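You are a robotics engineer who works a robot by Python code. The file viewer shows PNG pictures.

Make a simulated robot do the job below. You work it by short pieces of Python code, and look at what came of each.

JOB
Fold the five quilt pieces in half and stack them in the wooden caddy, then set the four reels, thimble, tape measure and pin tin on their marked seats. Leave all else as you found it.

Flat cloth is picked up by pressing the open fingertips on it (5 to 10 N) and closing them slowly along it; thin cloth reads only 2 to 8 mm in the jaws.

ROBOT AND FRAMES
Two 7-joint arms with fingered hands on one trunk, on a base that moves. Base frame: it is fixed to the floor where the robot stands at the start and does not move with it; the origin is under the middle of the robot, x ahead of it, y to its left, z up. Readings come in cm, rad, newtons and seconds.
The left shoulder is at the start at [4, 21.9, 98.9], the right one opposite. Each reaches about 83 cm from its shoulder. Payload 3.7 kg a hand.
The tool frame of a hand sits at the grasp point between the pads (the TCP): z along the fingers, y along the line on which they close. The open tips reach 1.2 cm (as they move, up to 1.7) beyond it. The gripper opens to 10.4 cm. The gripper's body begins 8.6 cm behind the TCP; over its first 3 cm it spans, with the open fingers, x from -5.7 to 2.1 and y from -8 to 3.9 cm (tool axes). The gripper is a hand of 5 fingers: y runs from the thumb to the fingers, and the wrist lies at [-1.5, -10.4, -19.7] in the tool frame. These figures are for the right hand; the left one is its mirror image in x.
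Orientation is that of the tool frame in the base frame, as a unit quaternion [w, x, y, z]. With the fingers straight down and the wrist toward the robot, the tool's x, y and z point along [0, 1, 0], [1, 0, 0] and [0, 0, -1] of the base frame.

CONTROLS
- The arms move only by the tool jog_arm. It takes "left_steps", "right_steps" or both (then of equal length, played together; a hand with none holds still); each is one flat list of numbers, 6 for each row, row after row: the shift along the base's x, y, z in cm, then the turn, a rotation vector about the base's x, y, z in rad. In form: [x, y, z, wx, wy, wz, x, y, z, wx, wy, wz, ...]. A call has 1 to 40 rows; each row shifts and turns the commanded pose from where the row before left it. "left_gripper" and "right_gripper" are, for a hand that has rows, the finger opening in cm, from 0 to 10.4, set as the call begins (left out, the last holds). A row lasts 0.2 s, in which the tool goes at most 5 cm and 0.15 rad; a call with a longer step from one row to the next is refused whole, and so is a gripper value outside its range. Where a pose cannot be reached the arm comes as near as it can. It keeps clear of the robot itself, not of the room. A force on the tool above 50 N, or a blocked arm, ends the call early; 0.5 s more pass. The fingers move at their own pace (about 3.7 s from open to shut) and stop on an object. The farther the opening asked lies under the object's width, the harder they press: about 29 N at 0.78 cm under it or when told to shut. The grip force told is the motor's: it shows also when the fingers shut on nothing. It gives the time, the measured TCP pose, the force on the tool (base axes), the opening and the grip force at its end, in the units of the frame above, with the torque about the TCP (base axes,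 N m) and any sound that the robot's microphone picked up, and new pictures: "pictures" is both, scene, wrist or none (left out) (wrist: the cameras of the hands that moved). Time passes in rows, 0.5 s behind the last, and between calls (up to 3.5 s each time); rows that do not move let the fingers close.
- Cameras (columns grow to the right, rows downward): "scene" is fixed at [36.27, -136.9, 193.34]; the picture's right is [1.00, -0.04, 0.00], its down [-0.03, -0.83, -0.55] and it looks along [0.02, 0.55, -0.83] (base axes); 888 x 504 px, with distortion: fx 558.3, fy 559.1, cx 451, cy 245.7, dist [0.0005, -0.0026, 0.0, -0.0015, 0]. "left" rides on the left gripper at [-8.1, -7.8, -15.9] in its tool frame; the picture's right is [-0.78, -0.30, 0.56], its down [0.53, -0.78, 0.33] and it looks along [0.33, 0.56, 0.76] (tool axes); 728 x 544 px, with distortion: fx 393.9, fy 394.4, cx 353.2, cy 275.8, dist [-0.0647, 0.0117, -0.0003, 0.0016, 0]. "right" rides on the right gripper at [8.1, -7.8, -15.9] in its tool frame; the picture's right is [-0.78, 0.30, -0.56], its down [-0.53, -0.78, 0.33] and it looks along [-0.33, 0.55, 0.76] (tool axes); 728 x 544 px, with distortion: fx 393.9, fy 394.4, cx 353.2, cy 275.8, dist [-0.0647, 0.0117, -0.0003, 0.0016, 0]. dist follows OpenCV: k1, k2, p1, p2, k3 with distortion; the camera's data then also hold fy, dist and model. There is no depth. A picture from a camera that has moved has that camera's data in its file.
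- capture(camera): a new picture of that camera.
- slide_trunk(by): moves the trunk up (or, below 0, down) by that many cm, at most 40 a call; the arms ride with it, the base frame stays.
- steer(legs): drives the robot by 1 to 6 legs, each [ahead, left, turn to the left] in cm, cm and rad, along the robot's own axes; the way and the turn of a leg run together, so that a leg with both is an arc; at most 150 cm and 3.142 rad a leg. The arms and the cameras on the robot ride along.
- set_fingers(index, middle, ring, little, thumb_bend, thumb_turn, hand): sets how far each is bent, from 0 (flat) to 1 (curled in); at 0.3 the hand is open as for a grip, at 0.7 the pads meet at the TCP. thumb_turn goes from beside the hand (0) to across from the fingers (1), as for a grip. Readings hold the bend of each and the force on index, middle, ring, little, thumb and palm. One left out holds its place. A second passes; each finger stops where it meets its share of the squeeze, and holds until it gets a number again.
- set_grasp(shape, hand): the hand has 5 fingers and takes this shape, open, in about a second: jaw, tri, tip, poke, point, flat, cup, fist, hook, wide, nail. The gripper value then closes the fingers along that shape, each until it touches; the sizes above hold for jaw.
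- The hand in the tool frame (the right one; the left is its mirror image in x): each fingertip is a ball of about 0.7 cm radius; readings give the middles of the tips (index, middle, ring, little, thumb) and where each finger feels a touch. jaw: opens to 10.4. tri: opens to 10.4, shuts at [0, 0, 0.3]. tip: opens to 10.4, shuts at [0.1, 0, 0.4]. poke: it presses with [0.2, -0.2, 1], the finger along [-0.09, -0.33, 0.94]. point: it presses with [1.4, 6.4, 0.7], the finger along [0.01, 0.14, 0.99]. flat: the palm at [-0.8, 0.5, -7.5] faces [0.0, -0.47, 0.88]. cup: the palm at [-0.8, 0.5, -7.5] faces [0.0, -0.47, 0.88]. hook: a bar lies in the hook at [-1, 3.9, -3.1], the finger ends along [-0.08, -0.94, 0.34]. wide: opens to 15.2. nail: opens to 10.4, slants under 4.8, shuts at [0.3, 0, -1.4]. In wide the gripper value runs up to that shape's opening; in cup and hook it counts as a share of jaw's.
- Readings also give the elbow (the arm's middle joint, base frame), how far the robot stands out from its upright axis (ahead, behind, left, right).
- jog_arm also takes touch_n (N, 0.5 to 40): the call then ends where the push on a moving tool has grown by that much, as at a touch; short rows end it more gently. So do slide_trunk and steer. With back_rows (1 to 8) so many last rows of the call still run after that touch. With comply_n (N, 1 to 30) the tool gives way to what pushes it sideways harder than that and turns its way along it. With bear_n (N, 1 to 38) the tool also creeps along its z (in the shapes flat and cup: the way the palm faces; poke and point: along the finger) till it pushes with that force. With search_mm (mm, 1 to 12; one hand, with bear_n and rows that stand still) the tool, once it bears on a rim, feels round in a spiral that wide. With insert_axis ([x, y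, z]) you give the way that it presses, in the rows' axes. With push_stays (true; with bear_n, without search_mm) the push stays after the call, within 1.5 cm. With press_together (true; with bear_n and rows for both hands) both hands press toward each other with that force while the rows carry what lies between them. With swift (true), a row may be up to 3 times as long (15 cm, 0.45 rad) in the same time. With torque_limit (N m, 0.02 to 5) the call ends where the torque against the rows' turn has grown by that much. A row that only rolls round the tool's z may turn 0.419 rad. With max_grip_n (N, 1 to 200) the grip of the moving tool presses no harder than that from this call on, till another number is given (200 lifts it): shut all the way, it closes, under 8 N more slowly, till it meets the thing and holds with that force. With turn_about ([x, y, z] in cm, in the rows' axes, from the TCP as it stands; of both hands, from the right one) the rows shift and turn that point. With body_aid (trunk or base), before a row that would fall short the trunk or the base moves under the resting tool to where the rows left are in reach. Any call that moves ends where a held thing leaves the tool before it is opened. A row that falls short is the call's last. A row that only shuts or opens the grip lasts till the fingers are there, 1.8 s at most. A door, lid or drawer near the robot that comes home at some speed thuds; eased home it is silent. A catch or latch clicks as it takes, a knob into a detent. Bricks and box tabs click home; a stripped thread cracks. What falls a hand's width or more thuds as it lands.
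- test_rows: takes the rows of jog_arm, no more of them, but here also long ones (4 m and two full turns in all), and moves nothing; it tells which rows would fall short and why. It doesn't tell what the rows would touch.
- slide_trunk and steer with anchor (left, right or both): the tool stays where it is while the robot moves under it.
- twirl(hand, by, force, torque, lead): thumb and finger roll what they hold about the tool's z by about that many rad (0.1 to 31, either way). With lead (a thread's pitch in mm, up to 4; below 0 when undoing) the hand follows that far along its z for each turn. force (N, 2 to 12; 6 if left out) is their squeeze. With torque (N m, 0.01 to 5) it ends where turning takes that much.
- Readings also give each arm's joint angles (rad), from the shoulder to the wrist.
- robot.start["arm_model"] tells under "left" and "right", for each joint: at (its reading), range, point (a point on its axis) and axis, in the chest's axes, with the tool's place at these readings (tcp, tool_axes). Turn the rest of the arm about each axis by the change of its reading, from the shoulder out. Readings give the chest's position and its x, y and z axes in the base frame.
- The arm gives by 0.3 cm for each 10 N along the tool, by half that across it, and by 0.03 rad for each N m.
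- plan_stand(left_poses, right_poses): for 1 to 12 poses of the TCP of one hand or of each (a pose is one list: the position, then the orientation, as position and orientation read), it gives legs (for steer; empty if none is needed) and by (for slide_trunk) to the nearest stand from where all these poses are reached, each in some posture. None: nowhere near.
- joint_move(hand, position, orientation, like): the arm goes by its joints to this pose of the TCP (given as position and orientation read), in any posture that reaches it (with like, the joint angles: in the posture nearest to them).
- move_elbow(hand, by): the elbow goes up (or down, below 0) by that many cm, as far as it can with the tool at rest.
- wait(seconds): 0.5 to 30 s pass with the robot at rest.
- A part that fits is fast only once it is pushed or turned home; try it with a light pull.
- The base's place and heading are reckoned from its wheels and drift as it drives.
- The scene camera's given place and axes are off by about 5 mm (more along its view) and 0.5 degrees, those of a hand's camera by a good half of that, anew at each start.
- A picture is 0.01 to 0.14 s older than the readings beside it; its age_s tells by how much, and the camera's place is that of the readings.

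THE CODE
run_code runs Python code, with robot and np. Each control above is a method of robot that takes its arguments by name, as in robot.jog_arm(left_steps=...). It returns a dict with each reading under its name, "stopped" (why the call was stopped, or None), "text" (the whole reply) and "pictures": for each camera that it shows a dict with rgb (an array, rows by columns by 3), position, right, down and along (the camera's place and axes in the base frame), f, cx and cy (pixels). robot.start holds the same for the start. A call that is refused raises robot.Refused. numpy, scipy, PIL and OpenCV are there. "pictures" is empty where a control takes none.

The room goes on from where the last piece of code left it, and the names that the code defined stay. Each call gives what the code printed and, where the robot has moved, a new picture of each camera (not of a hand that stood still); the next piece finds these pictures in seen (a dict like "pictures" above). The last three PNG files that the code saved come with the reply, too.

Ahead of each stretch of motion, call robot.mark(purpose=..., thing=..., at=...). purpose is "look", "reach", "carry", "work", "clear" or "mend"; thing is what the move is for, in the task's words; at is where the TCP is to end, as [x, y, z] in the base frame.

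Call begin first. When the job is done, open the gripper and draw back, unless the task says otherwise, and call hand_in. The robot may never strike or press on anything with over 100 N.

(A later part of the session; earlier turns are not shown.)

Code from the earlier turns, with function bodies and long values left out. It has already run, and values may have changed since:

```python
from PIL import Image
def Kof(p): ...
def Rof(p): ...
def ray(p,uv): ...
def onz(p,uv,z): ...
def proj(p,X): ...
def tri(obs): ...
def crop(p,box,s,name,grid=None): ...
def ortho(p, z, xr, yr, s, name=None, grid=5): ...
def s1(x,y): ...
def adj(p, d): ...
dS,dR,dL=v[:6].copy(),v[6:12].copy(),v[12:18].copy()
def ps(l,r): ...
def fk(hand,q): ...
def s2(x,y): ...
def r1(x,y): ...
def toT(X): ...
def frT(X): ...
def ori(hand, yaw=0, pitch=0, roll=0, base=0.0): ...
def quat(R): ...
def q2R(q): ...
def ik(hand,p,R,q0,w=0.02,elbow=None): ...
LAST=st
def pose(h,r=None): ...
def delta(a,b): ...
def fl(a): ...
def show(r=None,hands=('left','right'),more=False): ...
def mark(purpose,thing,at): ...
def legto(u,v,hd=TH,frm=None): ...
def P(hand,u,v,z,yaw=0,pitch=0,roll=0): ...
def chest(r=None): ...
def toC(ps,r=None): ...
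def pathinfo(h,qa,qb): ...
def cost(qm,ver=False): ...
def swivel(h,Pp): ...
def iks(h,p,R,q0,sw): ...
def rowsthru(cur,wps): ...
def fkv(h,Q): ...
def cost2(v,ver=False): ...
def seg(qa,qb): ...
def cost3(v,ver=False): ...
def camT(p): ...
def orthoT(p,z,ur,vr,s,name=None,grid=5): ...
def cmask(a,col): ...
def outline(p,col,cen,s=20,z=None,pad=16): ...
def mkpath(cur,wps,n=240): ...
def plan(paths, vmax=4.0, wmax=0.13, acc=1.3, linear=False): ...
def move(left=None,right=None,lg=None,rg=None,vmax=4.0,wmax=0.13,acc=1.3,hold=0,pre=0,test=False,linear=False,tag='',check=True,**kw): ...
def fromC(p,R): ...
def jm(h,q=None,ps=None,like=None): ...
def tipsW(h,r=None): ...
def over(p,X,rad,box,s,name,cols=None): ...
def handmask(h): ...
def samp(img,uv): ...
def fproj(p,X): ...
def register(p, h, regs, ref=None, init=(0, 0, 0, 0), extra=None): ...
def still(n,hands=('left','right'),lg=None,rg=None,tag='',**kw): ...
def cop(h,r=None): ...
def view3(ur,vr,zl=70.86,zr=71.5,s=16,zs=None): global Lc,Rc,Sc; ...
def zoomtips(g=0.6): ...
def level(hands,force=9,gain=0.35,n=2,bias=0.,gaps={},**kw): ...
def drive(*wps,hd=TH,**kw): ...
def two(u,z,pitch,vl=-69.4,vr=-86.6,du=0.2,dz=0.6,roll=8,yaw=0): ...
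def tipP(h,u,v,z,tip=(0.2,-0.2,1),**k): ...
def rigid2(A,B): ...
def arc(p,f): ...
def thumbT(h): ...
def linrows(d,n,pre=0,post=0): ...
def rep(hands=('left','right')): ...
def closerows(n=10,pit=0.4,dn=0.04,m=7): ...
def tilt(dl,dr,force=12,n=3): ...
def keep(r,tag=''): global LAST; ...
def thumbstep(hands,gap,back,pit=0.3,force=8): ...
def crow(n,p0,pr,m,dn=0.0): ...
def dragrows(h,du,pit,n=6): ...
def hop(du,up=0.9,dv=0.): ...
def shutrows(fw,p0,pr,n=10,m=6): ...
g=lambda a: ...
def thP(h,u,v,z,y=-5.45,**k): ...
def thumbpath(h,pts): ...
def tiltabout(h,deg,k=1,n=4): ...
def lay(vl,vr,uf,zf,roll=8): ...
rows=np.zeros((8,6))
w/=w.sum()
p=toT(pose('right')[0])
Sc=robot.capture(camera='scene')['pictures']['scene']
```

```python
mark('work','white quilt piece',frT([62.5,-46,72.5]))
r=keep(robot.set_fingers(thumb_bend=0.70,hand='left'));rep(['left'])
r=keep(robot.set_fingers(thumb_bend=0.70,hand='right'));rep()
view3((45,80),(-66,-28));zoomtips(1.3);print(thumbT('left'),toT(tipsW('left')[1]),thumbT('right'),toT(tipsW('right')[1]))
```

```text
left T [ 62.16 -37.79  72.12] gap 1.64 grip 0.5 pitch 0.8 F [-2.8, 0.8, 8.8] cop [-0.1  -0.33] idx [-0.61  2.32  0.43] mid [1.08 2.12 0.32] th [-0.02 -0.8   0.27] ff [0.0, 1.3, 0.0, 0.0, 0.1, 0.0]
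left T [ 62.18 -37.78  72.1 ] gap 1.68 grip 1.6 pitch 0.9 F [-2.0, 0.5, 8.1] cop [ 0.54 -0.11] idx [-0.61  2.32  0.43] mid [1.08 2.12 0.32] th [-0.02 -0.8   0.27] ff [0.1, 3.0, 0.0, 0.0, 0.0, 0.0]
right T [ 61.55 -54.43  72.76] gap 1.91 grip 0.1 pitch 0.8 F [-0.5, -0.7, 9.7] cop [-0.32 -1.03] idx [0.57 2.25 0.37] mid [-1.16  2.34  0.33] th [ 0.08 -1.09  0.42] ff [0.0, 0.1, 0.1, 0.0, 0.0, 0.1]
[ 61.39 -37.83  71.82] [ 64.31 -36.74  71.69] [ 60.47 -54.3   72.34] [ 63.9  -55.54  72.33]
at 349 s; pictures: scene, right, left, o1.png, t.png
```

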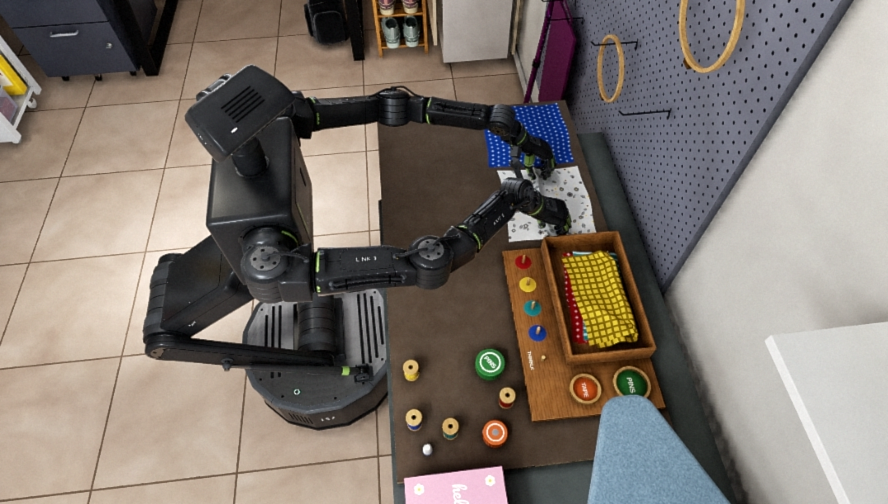

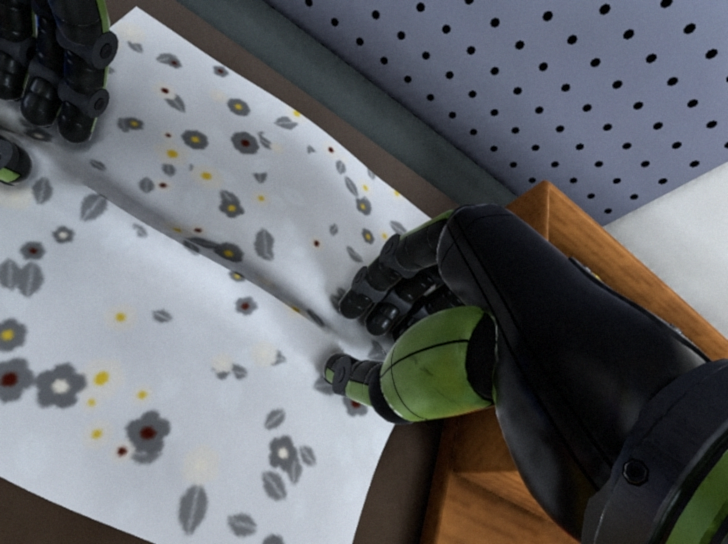

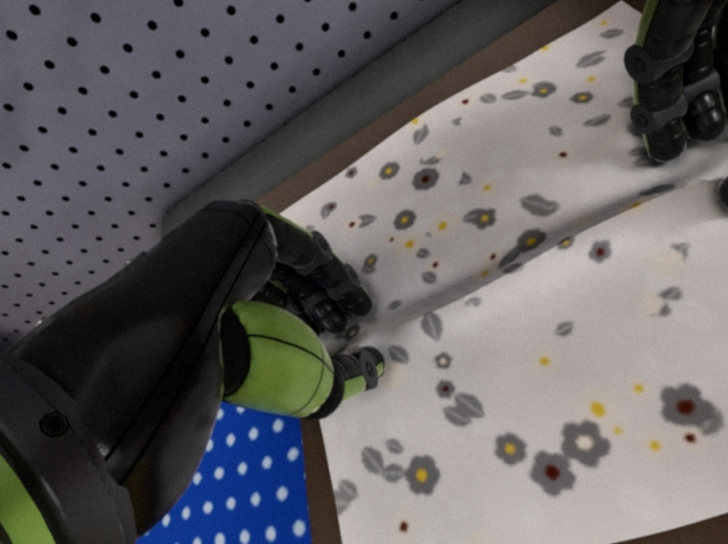

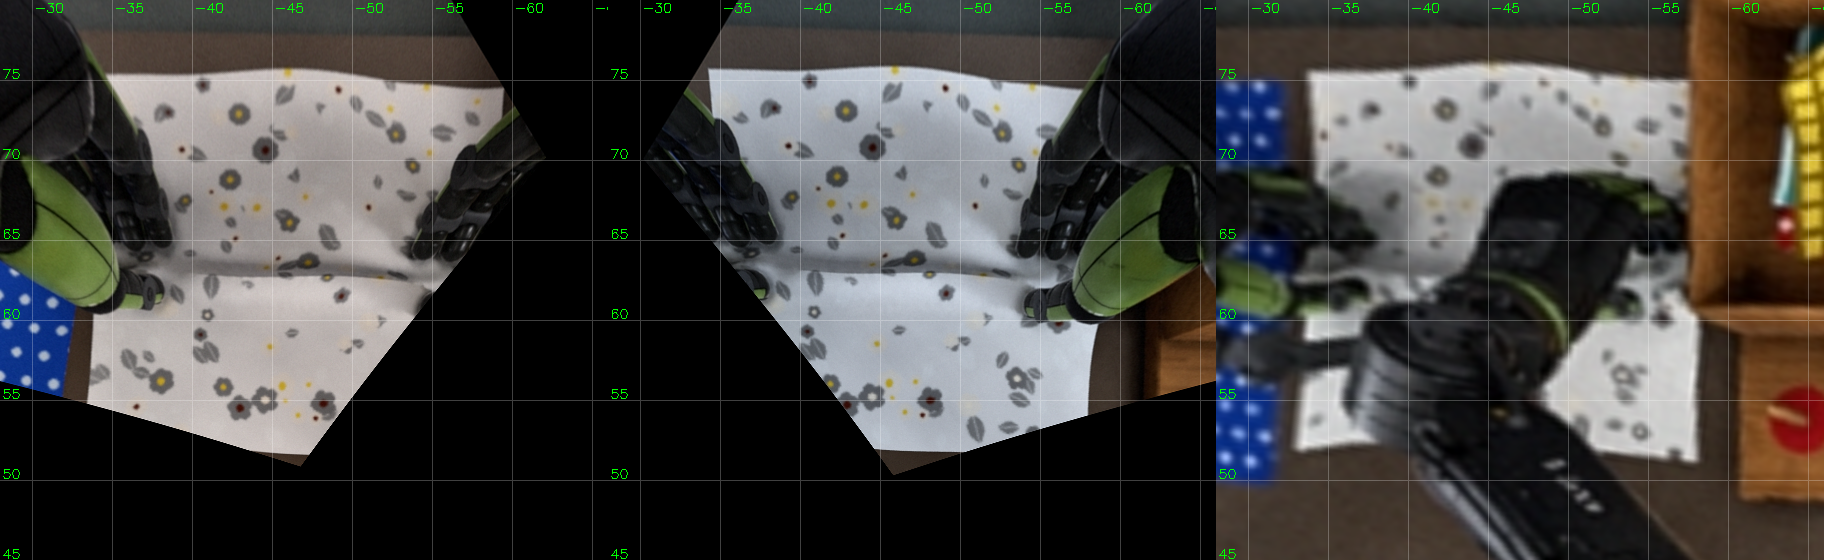

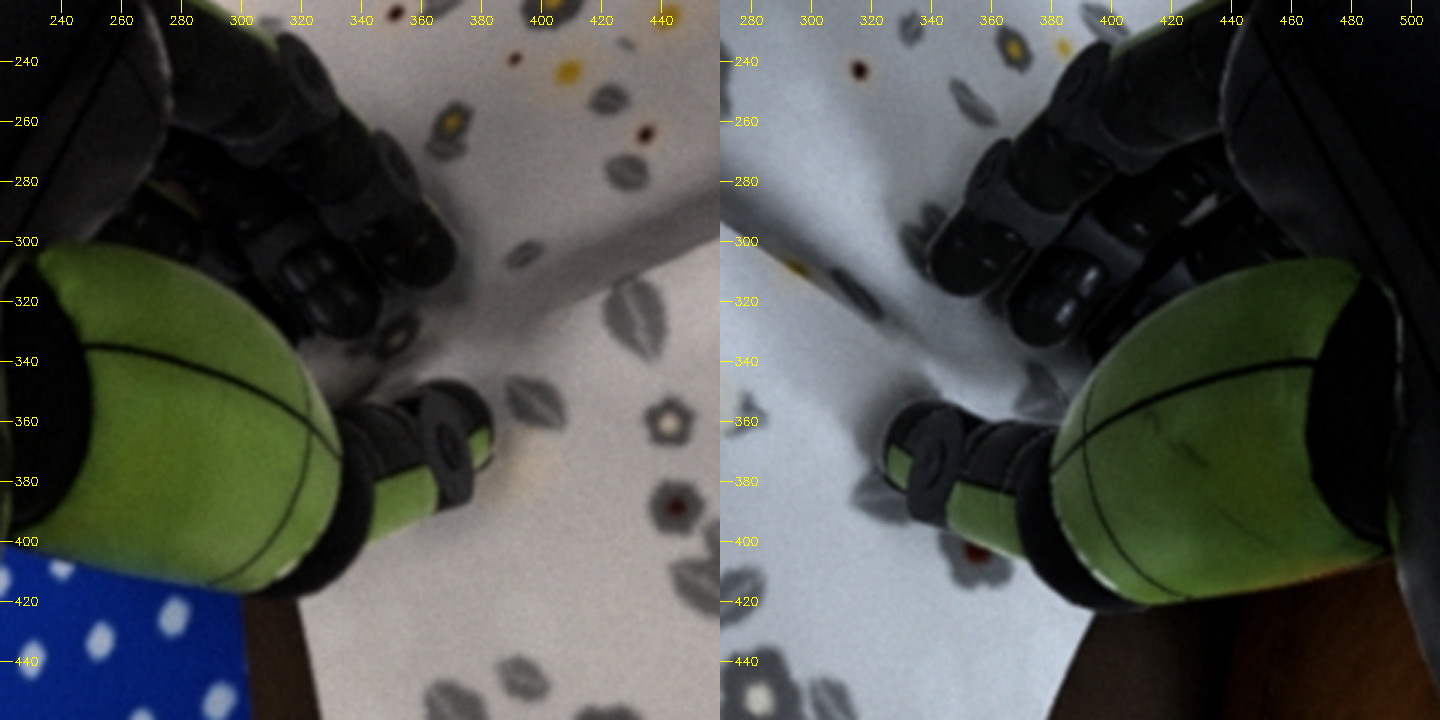

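```python
r=keep(robot.jog_arm(left_steps=tiltabout('left',4.5,n=3),right_steps=tiltabout('right',1.5,n=3),bear_n=7));rep()
view3((45,80),(-66,-28));zoomtips(1.3);print(thumbT('left'),toT(tipsW('left')[1]),thumbT('right'),toT(tipsW('right')[1]))
```

```text
!! stopped in row 3 (left hand): the held thing left the tool; the commanded pose is now the measured one
left T [ 62.21 -37.74  72.16] gap 1.68 grip 0.1 pitch 4.2 F [-0.5, 0.7, 2.7] cop [-1.73 -1.3 ] idx [-0.61  2.32  0.43] mid [1.04 2.3  0.38] th [-0.08 -0.86  0.31] ff [0.1, 0.0, 0.0, 0.1, 0.0, 0.1]
right T [ 61.62 -54.41  72.76] gap 1.79 grip 0.0 pitch 2.0 F [0.0, -0.3, 2.3] cop [-1.45 -1.92] idx [0.57 2.25 0.37] mid [-1.16  2.34  0.33] th [ 0.06 -0.94  0.22] ff [0.1, 0.0, 0.0, 0.0, 0.1, 0.1]
[ 61.37 -37.86  71.8 ] [ 64.54 -36.75  71.83] [ 60.68 -54.33  72.52] [ 63.97 -55.53  72.39]
at 350 s; pictures: scene, left, o1.png, t.png
```

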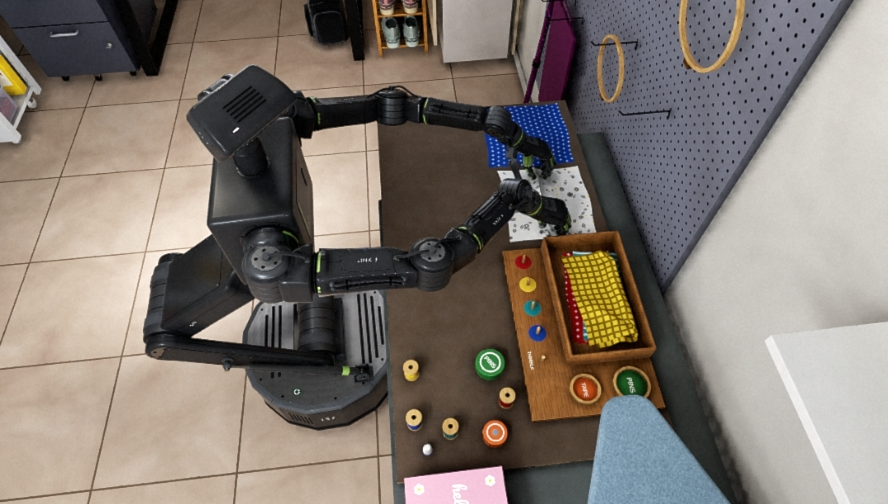

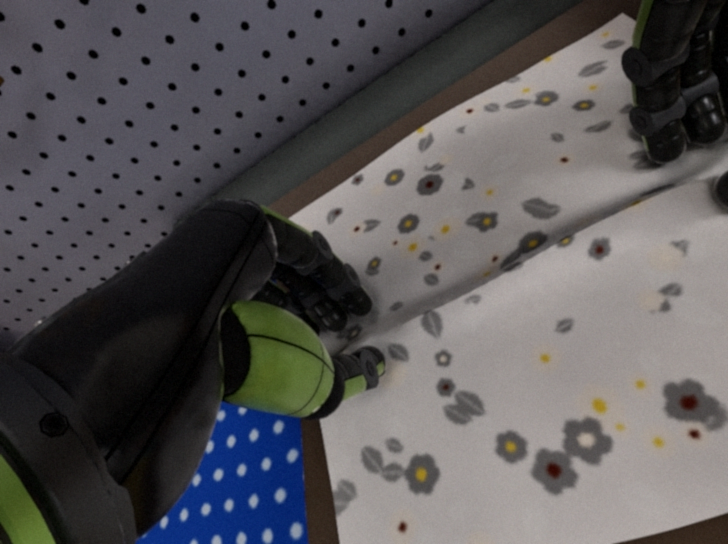

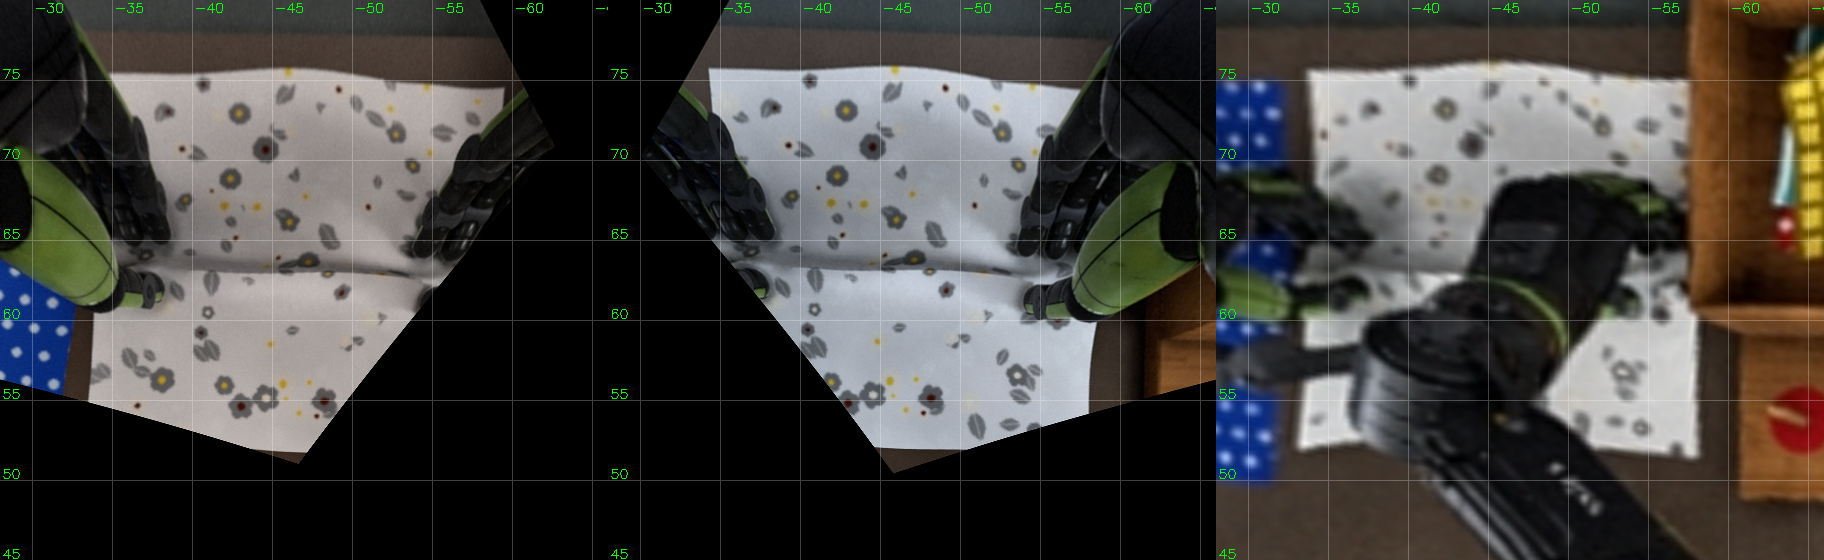

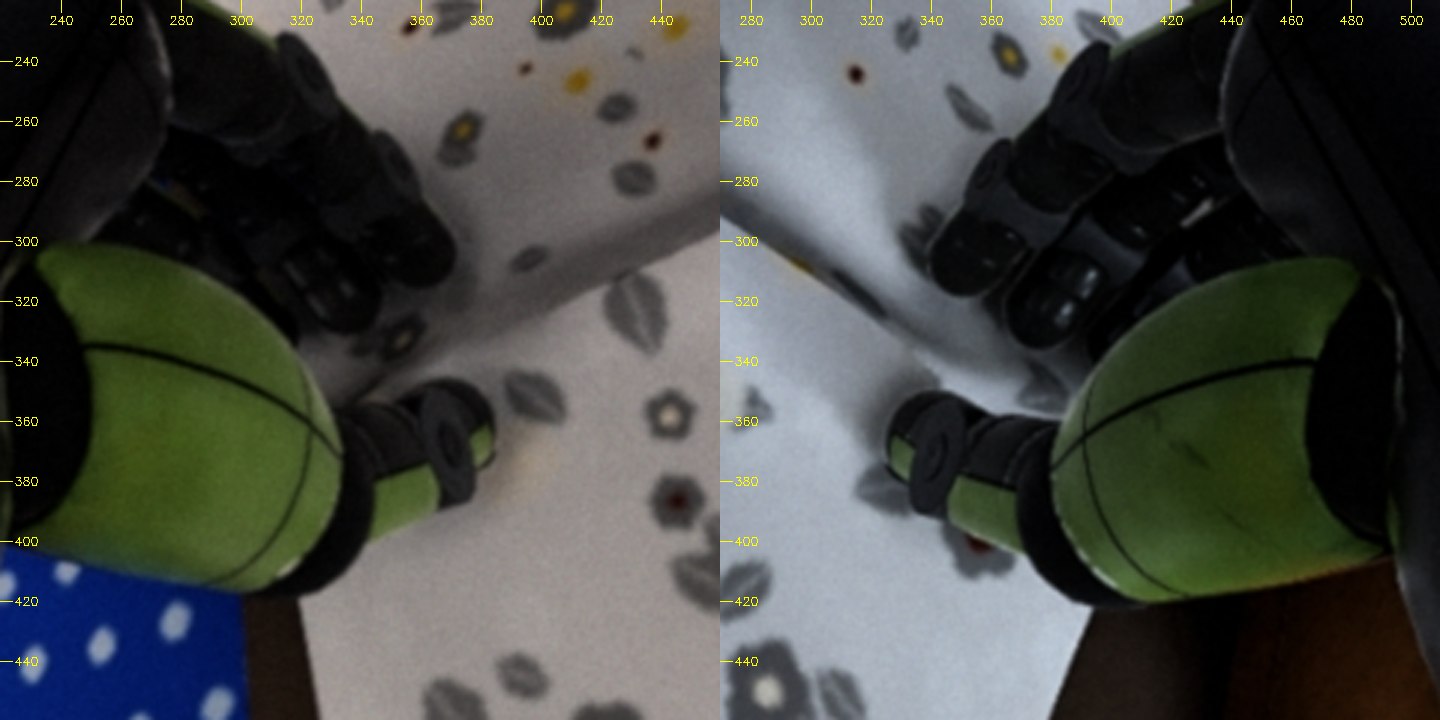

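```python
rl=np.zeros((4,6));rl[0,2]=0.3;rl[1:3,:3]=frT([0.4,0,0]);rl[3,2]=-0.25;rl[1,3:]=frT([0,np.radians(1.2),0])
rr=rl.copy();rr[1,3:]=frT([0,-np.radians(0.8),0])
r=keep(robot.jog_arm(left_steps=fl(rl),right_steps=fl(rr)))
r=still(3,bear_n=8);rep()
view3((45,80),(-66,-28));zoomtips(1.3);print(thumbT('left'),toT(tipsW('left')[1]),thumbT('right'),toT(tipsW('right')[1]))
```

```text
!! stopped in row 4 (right hand): the held thing left the tool; the commanded pose is now the measured one
left T [ 62.89 -37.83  72.09] gap 1.6 grip 0.7 pitch 3.2 F [-1.2, 0.3, 6.8] cop [-1.01 -0.57] idx [-0.61  2.32  0.43] mid [1.04 2.3  0.38] th [-0.15 -0.68  0.17] ff [0.0, 0.5, 0.0, 0.1, 0.1, 0.0]
right T [ 62.31 -54.37  72.74] gap 1.72 grip 0.2 pitch 3.0 F [-0.2, -1.0, 6.6] cop [-0.64 -0.99] idx [0.57 2.25 0.37] mid [-1.19  2.27  0.43] th [ 0.06 -0.94  0.22] ff [0.0, 0.0, 0.1, 0.0, 0.0, 0.0]
[ 62.22 -38.    71.9 ] [ 65.21 -36.84  71.73] [ 61.38 -54.29  72.48] [ 64.61 -55.5   72.3 ]
at 352 s; pictures: scene, right, left, o1.png, t.png
```

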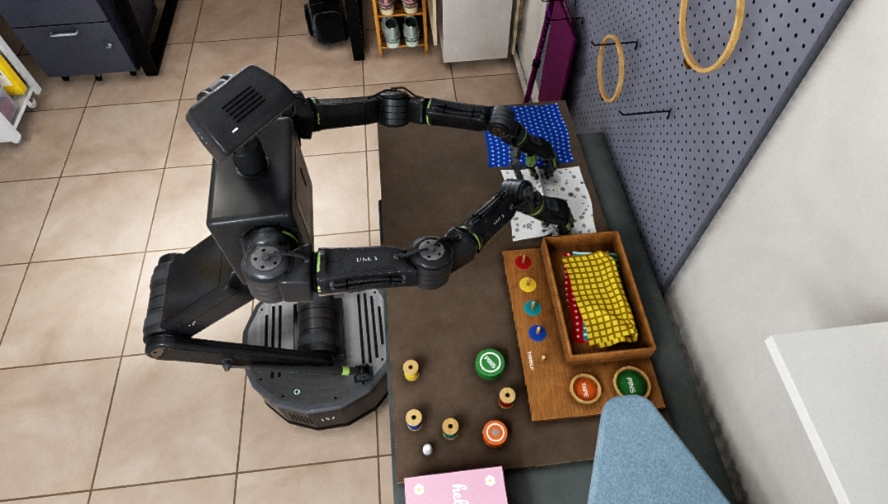

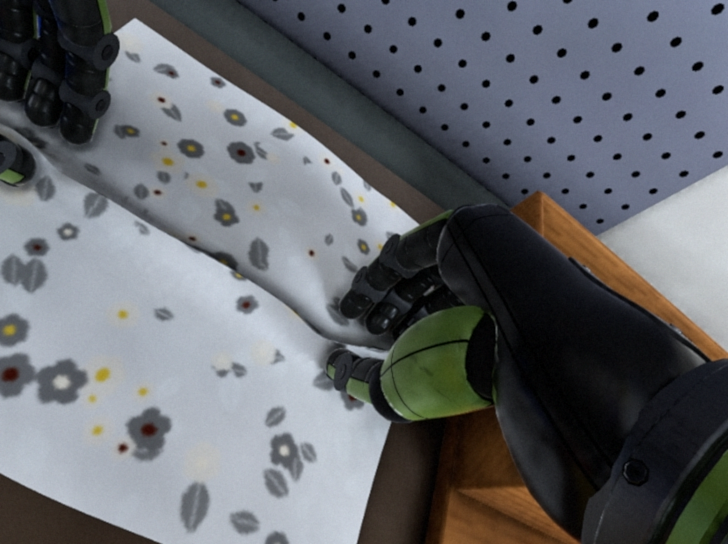

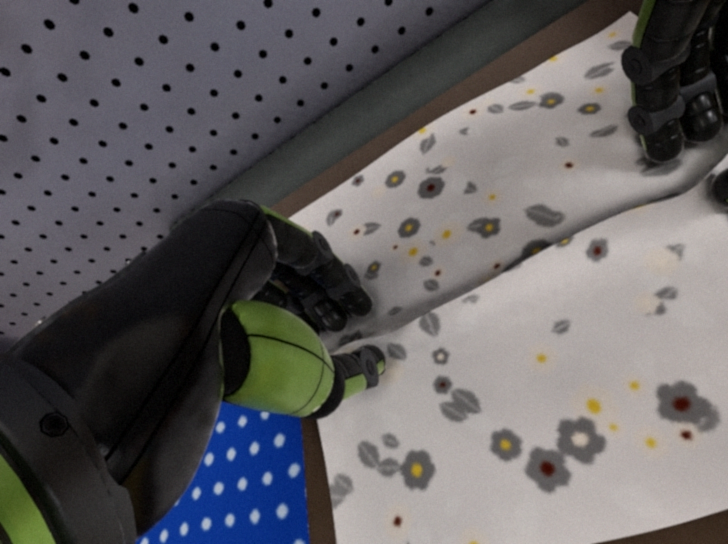

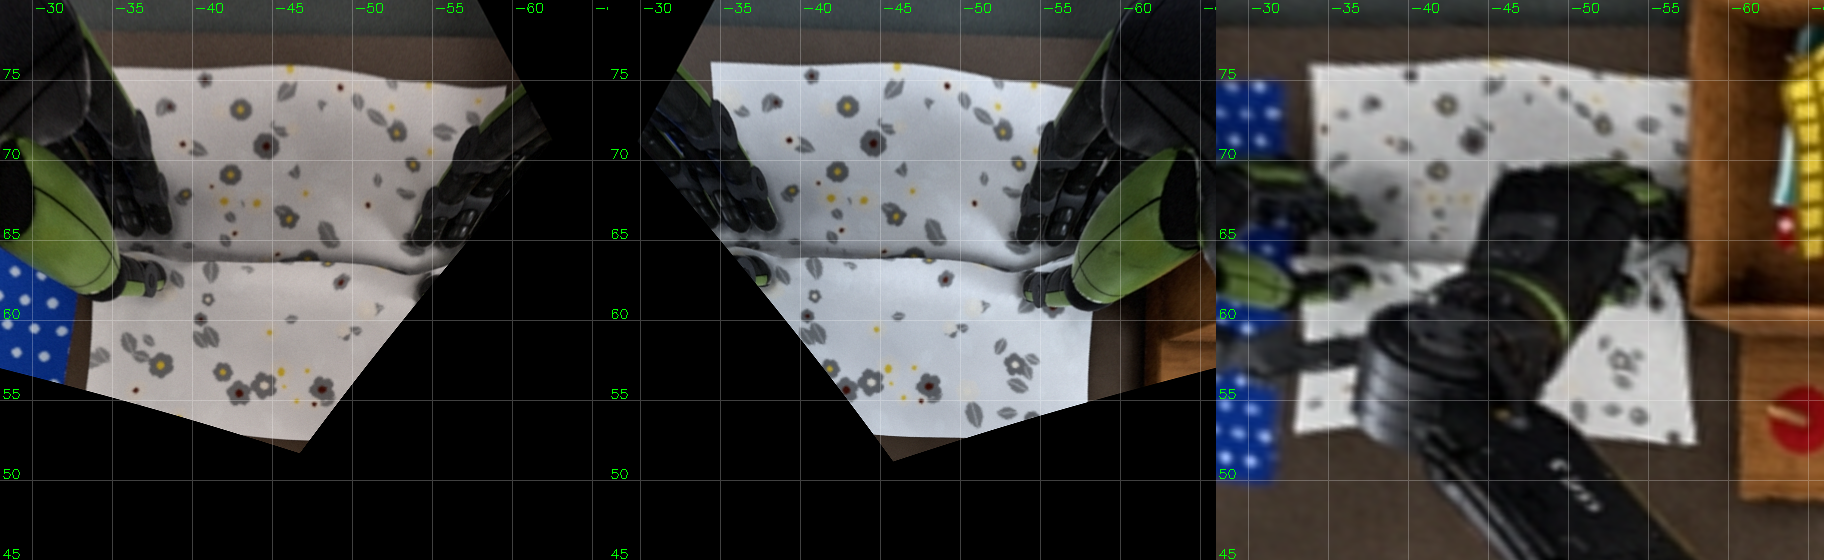

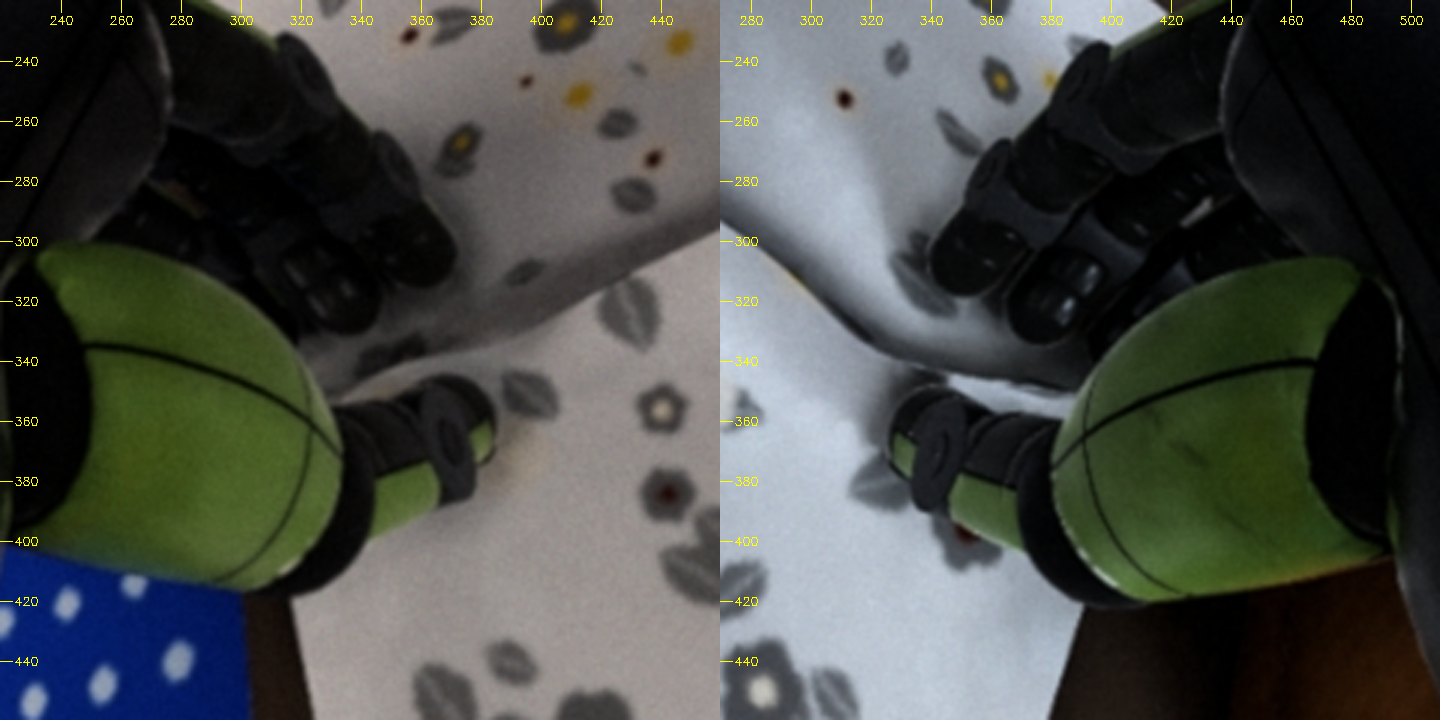

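```python
rep(['left','right'])
```

```text
left T [ 62.89 -37.83  72.09] gap 1.6 grip 0.7 pitch 3.2 F [-1.2, 0.3, 6.8] cop [-1.01 -0.57] idx [-0.61  2.32  0.43] mid [1.04 2.3  0.38] th [-0.15 -0.68  0.17] ff [0.0, 0.5, 0.0, 0.1, 0.1, 0.0]
right T [ 62.31 -54.37  72.74] gap 1.72 grip 0.2 pitch 3.0 F [-0.2, -1.0, 6.6] cop [-0.64 -0.99] idx [0.57 2.25 0.37] mid [-1.19  2.27  0.43] th [ 0.06 -0.94  0.22] ff [0.0, 0.0, 0.1, 0.0, 0.0, 0.0]
at 352 s; pictures: none, as the robot has not moved
```

```python
mark('reach','white quilt piece',pose('right')[0])
r=keep(robot.jog_arm(left_steps=shutrows(1.0,1,0,n=8,m=5), right_steps=shutrows(1.0,0.3,0,n=8,m=5), left_gripper=0., right_gripper=0., max_grip_n=10, bear_n=8))
print(r['stopped']);rep()
view3((46,80),(-62,-30));zoomtips()
```

```text
None
left T [ 64.09 -38.08  72.2 ] gap 0.0 grip 9.9 pitch 4.2 F [1.4, -1.7, 6.4] cop [-0.13 -0.3 ] idx [-0.72  0.33  0.4 ] mid [1.22 0.35 0.51] th [ 0.1  -0.45  0.33] ff [0.0, 0.0, 0.0, 0.0, 0.1, 0.1]
right T [ 63.28 -54.24  72.77] gap 0.0 grip 10.2 pitch 2.7 F [-1.5, 0.7, 6.8] cop [-2.28 -0.55] idx [ 0.7  -0.01  0.26] mid [-1.13  0.26  0.27] th [ 0.   -1.24  0.41] ff [0.0, 0.0, 0.0, 0.0, 0.0, 0.0]
at 354 s; pictures: scene, right, left, o1.png, t.png
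```

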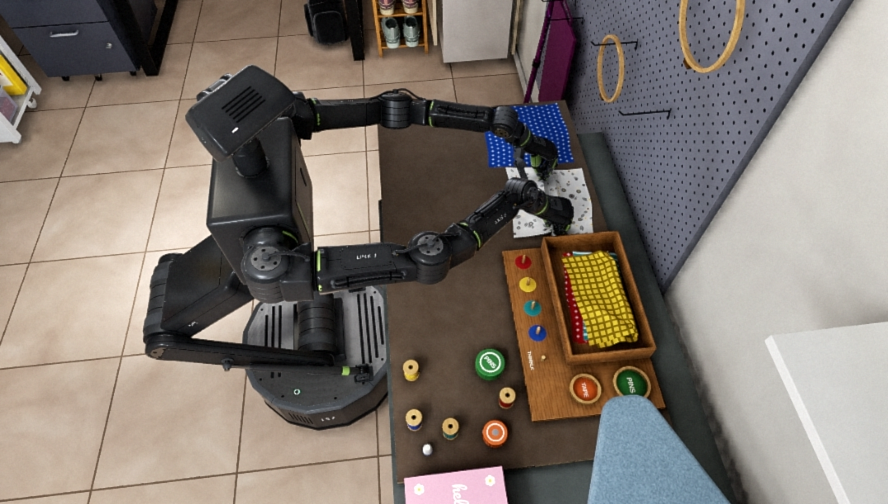

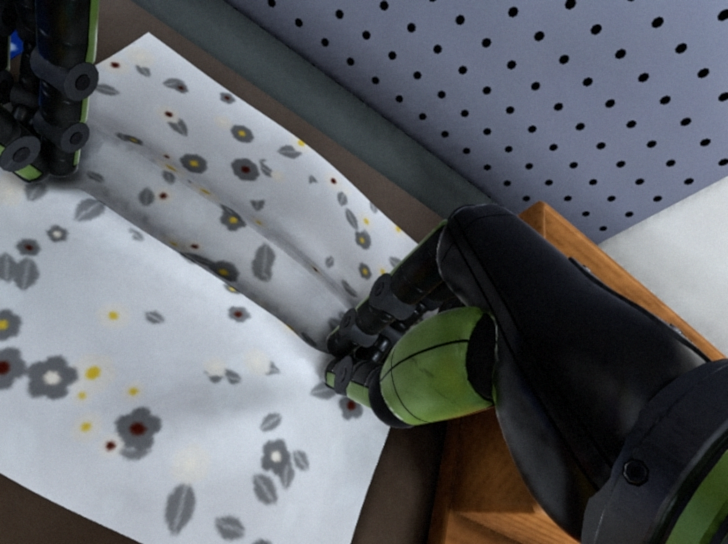

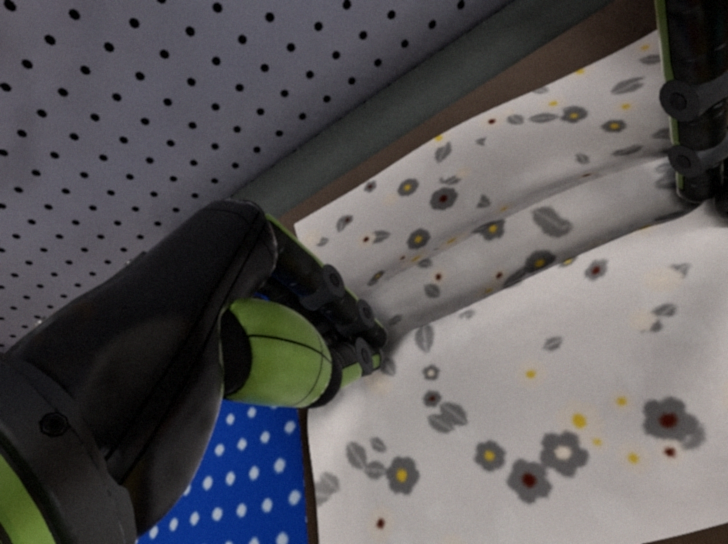

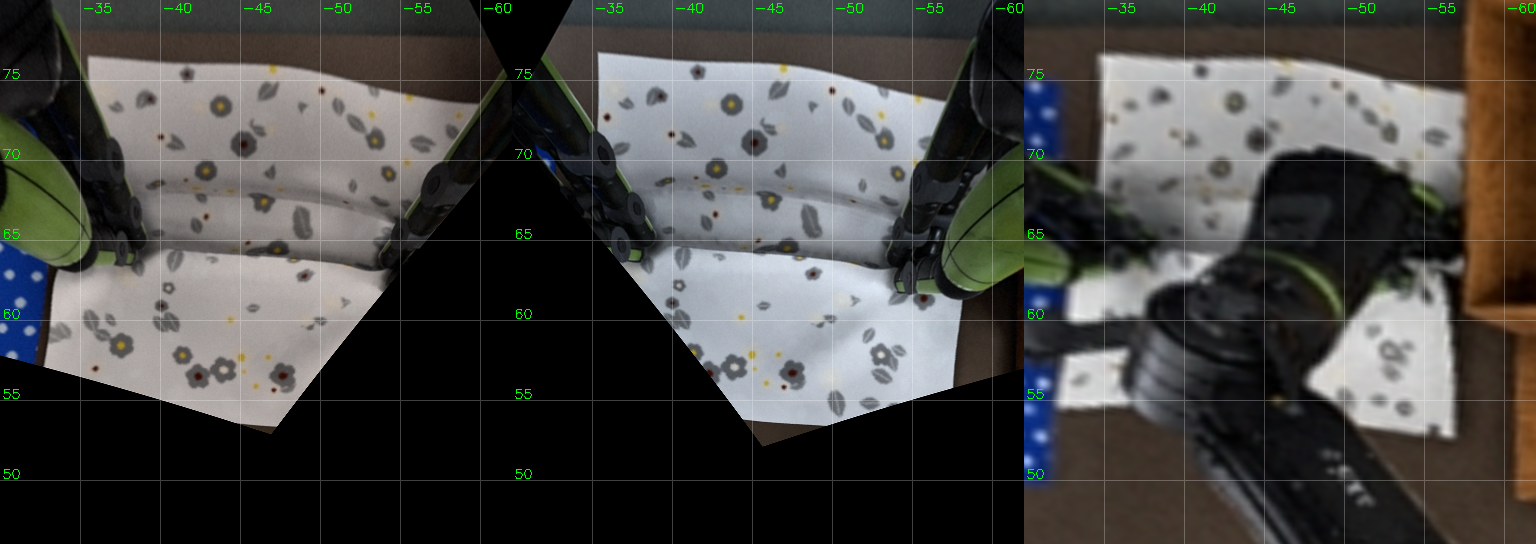

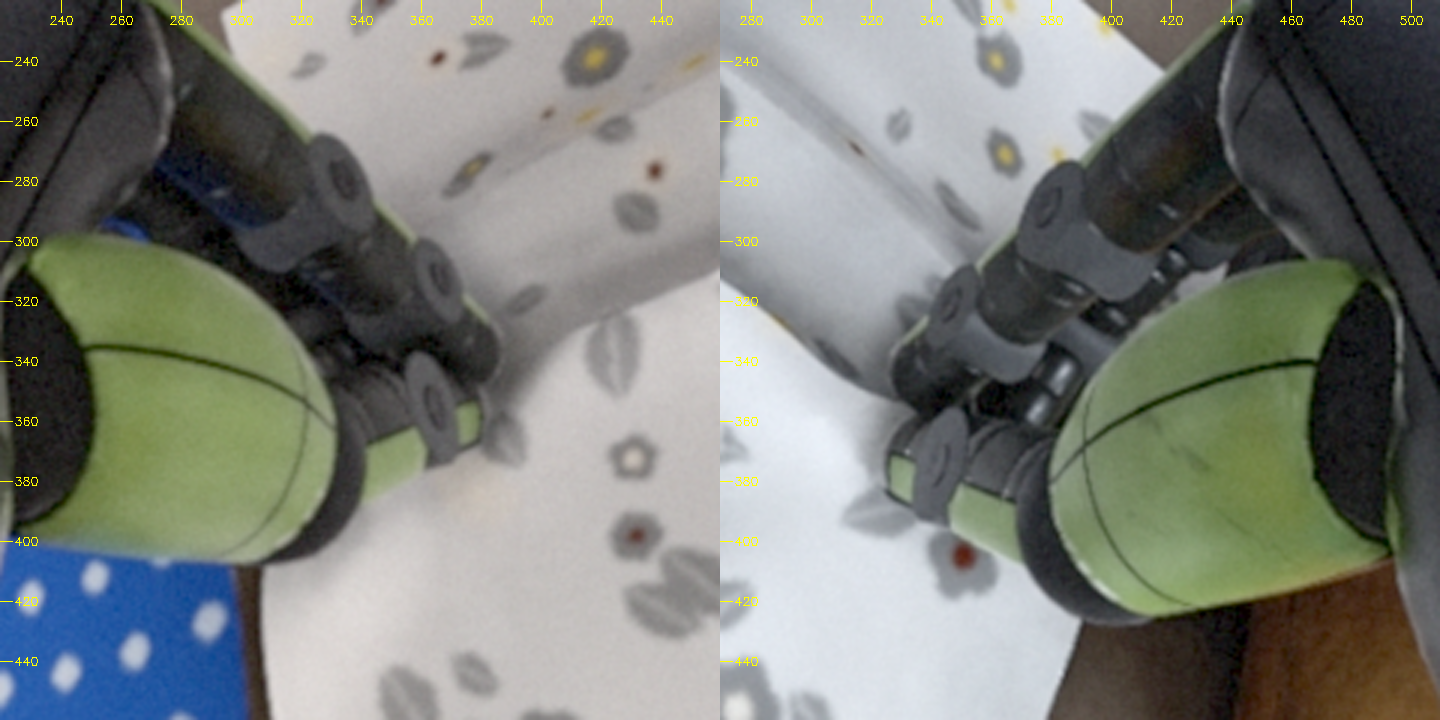

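```python
mark('carry','white quilt piece',frT([62.5,-54.3,90]))
up=[[0,0,0.5,0,0,0],[0,0,0.8,0,0,0],[0,0,0.9,0,0,0],[0,0,0.8,0,0,0]]
r=keep(robot.jog_arm(left_steps=fl(np.array(up)),right_steps=fl(np.array(up)),max_grip_n=12))
print(r['stopped']);rep()
view3((46,80),(-62,-30));zoomtips()
```

```text
None
left T [ 63.99 -37.82  74.67] gap 0.0 grip 12.1 pitch 3.9 F [-0.2, 0.1, -0.2] cop - idx [-0.6   0.38  0.54] mid [1.16 0.52 0.36] th [ 0.06 -0.29  0.18] ff [0.0, 0.0, 0.0, 0.0, 0.0, 0.1]
right T [ 63.42 -54.4   75.35] gap 0.0 grip 12.8 pitch 2.9 F [0.3, 0.8, -0.2] cop - idx [0.6  0.19 0.37] mid [-1.08  0.38  0.39] th [ 0.01 -0.98  0.35] ff [0.0, 0.1, 0.1, 0.0, 0.0, 0.1]
at 355 s; pictures: scene, right, left, o1.png, t.png
```

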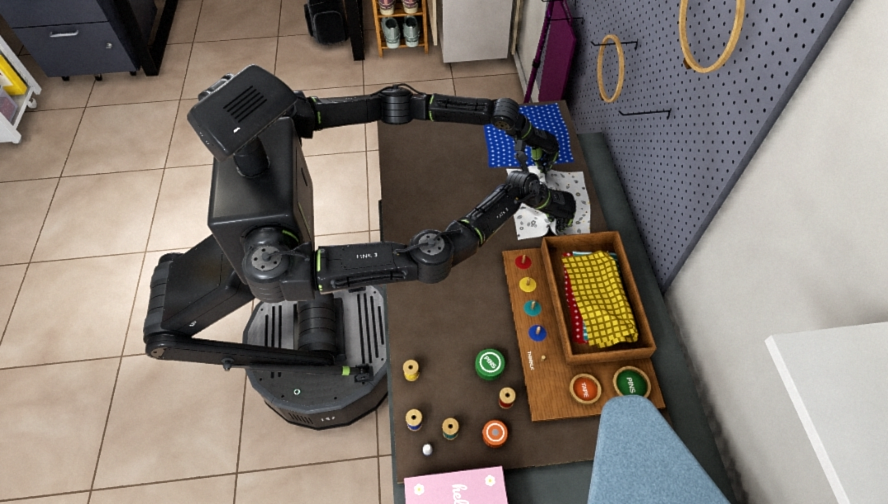

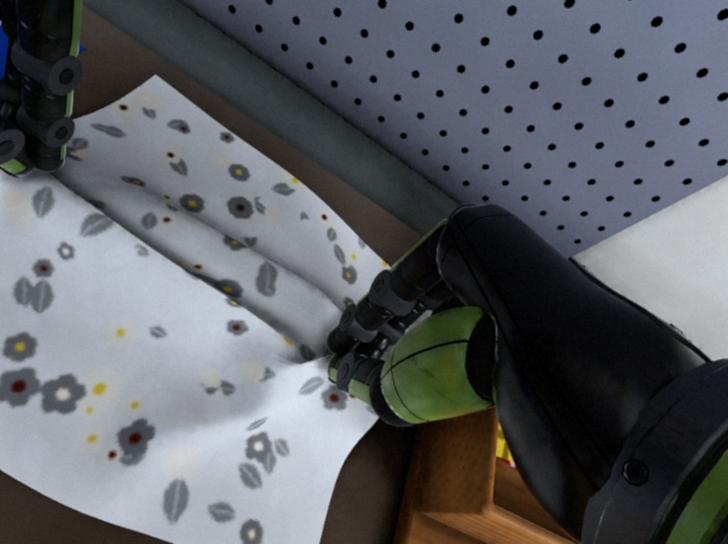

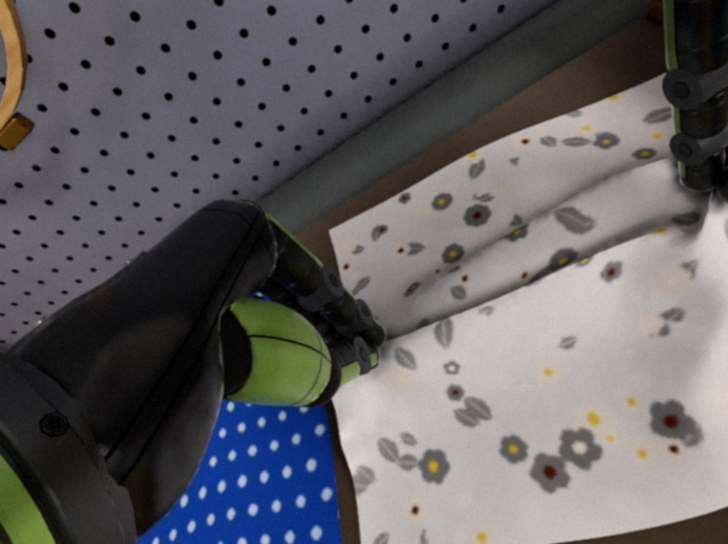

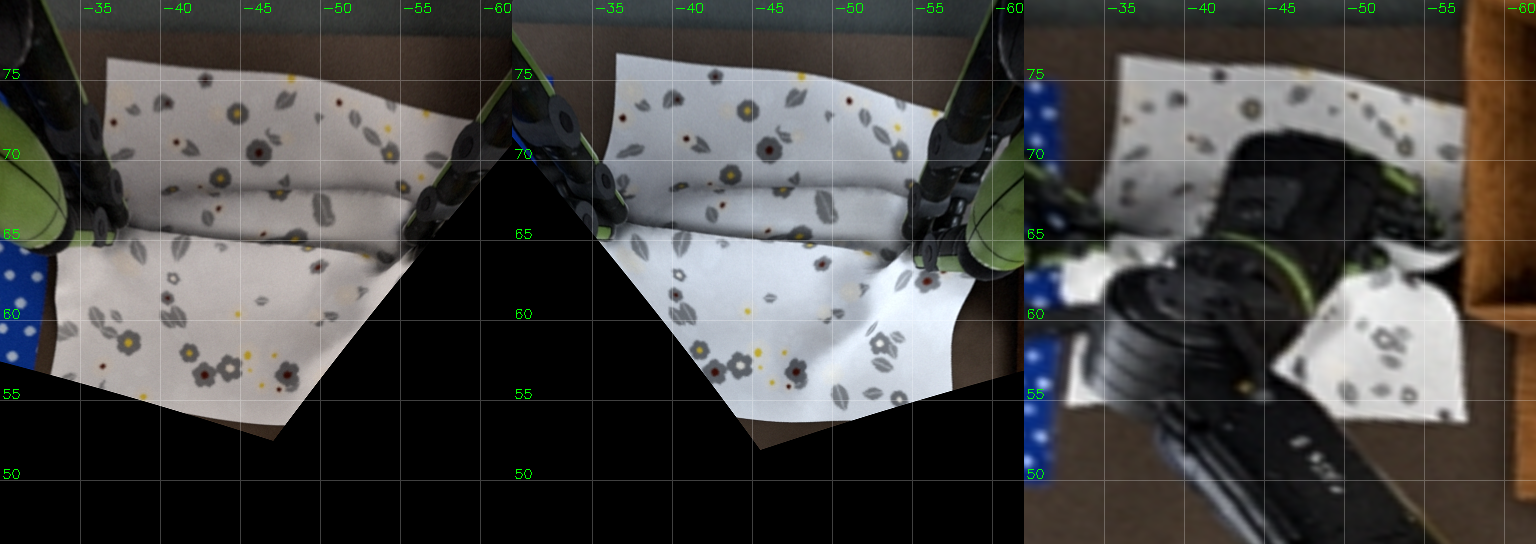

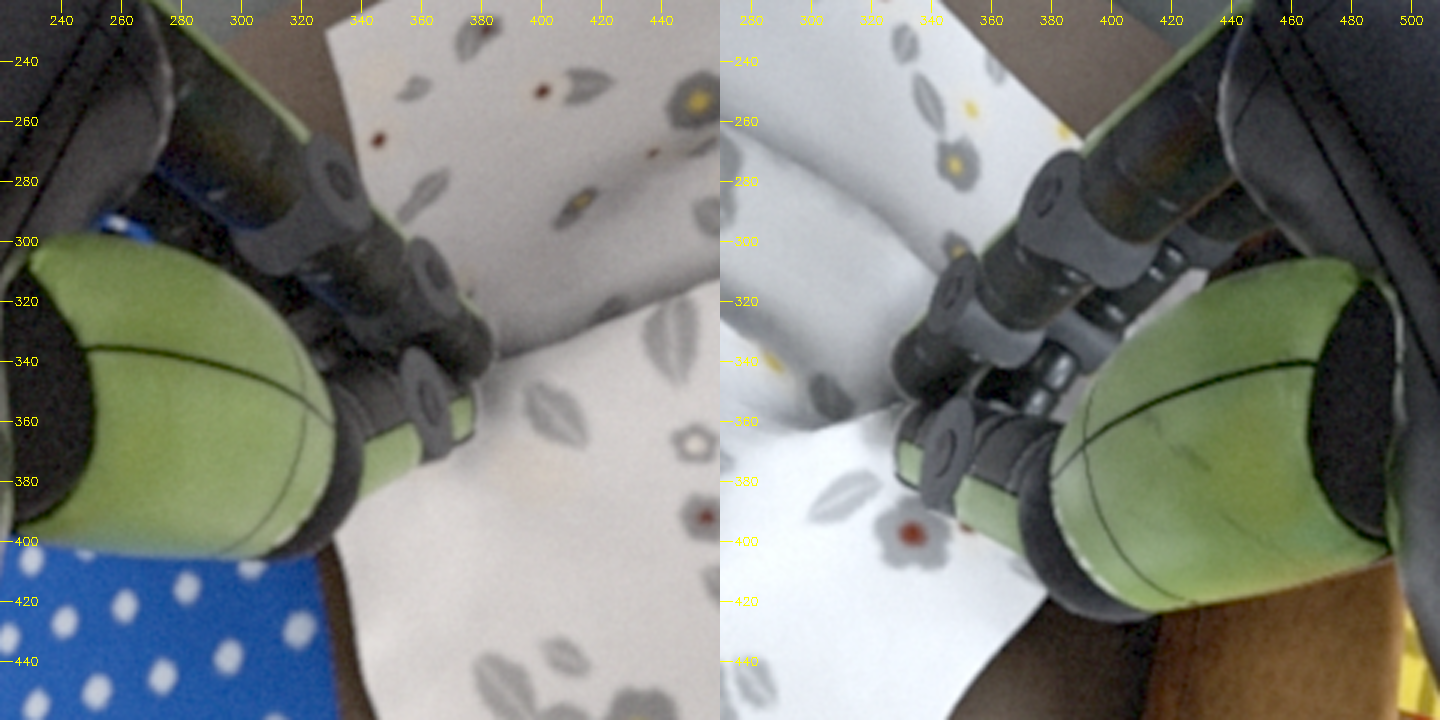

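```python
a=[P('left',63.8,-37.8,80,pitch=5,roll=7),P('left',62.0,-38.0,89.5,pitch=9,roll=8)]
b=[P('right',63.3,-54.4,80.6,pitch=5,roll=7),P('right',61.6,-54.4,90.1,pitch=9,roll=8)]
r=move(left=a,right=b,vmax=1.6,acc=0.4);rep()
Lc=robot.capture(camera='left')['pictures']['left'];Rc=robot.capture(camera='right')['pictures']['right'];Sc=robot.capture(camera='scene')['pictures']['scene']
crop(Sc['rgb'],(480,110,640,270),6,'c.png',20);
```

```text
left T [ 62.01 -38.    89.51] gap 0.0 grip 11.8 pitch 8.9 F [-0.1, 0.1, -0.4] cop - idx [-0.6   0.38  0.54] mid [1.16 0.52 0.36] th [ 0.06 -0.29  0.18] ff [0.0, 0.0, 0.0, 0.1, 0.0, 0.0]
right T [ 61.59 -54.34  90.11] gap 0.0 grip 11.7 pitch 8.8 F [0.6, 0.2, 0.1] cop - idx [0.6  0.19 0.37] mid [-1.08  0.38  0.39] th [ 0.01 -0.98  0.35] ff [0.0, 0.0, 0.0, 0.0, 0.0, 0.0]
at 359 s; pictures: scene, right, left, c.png
```

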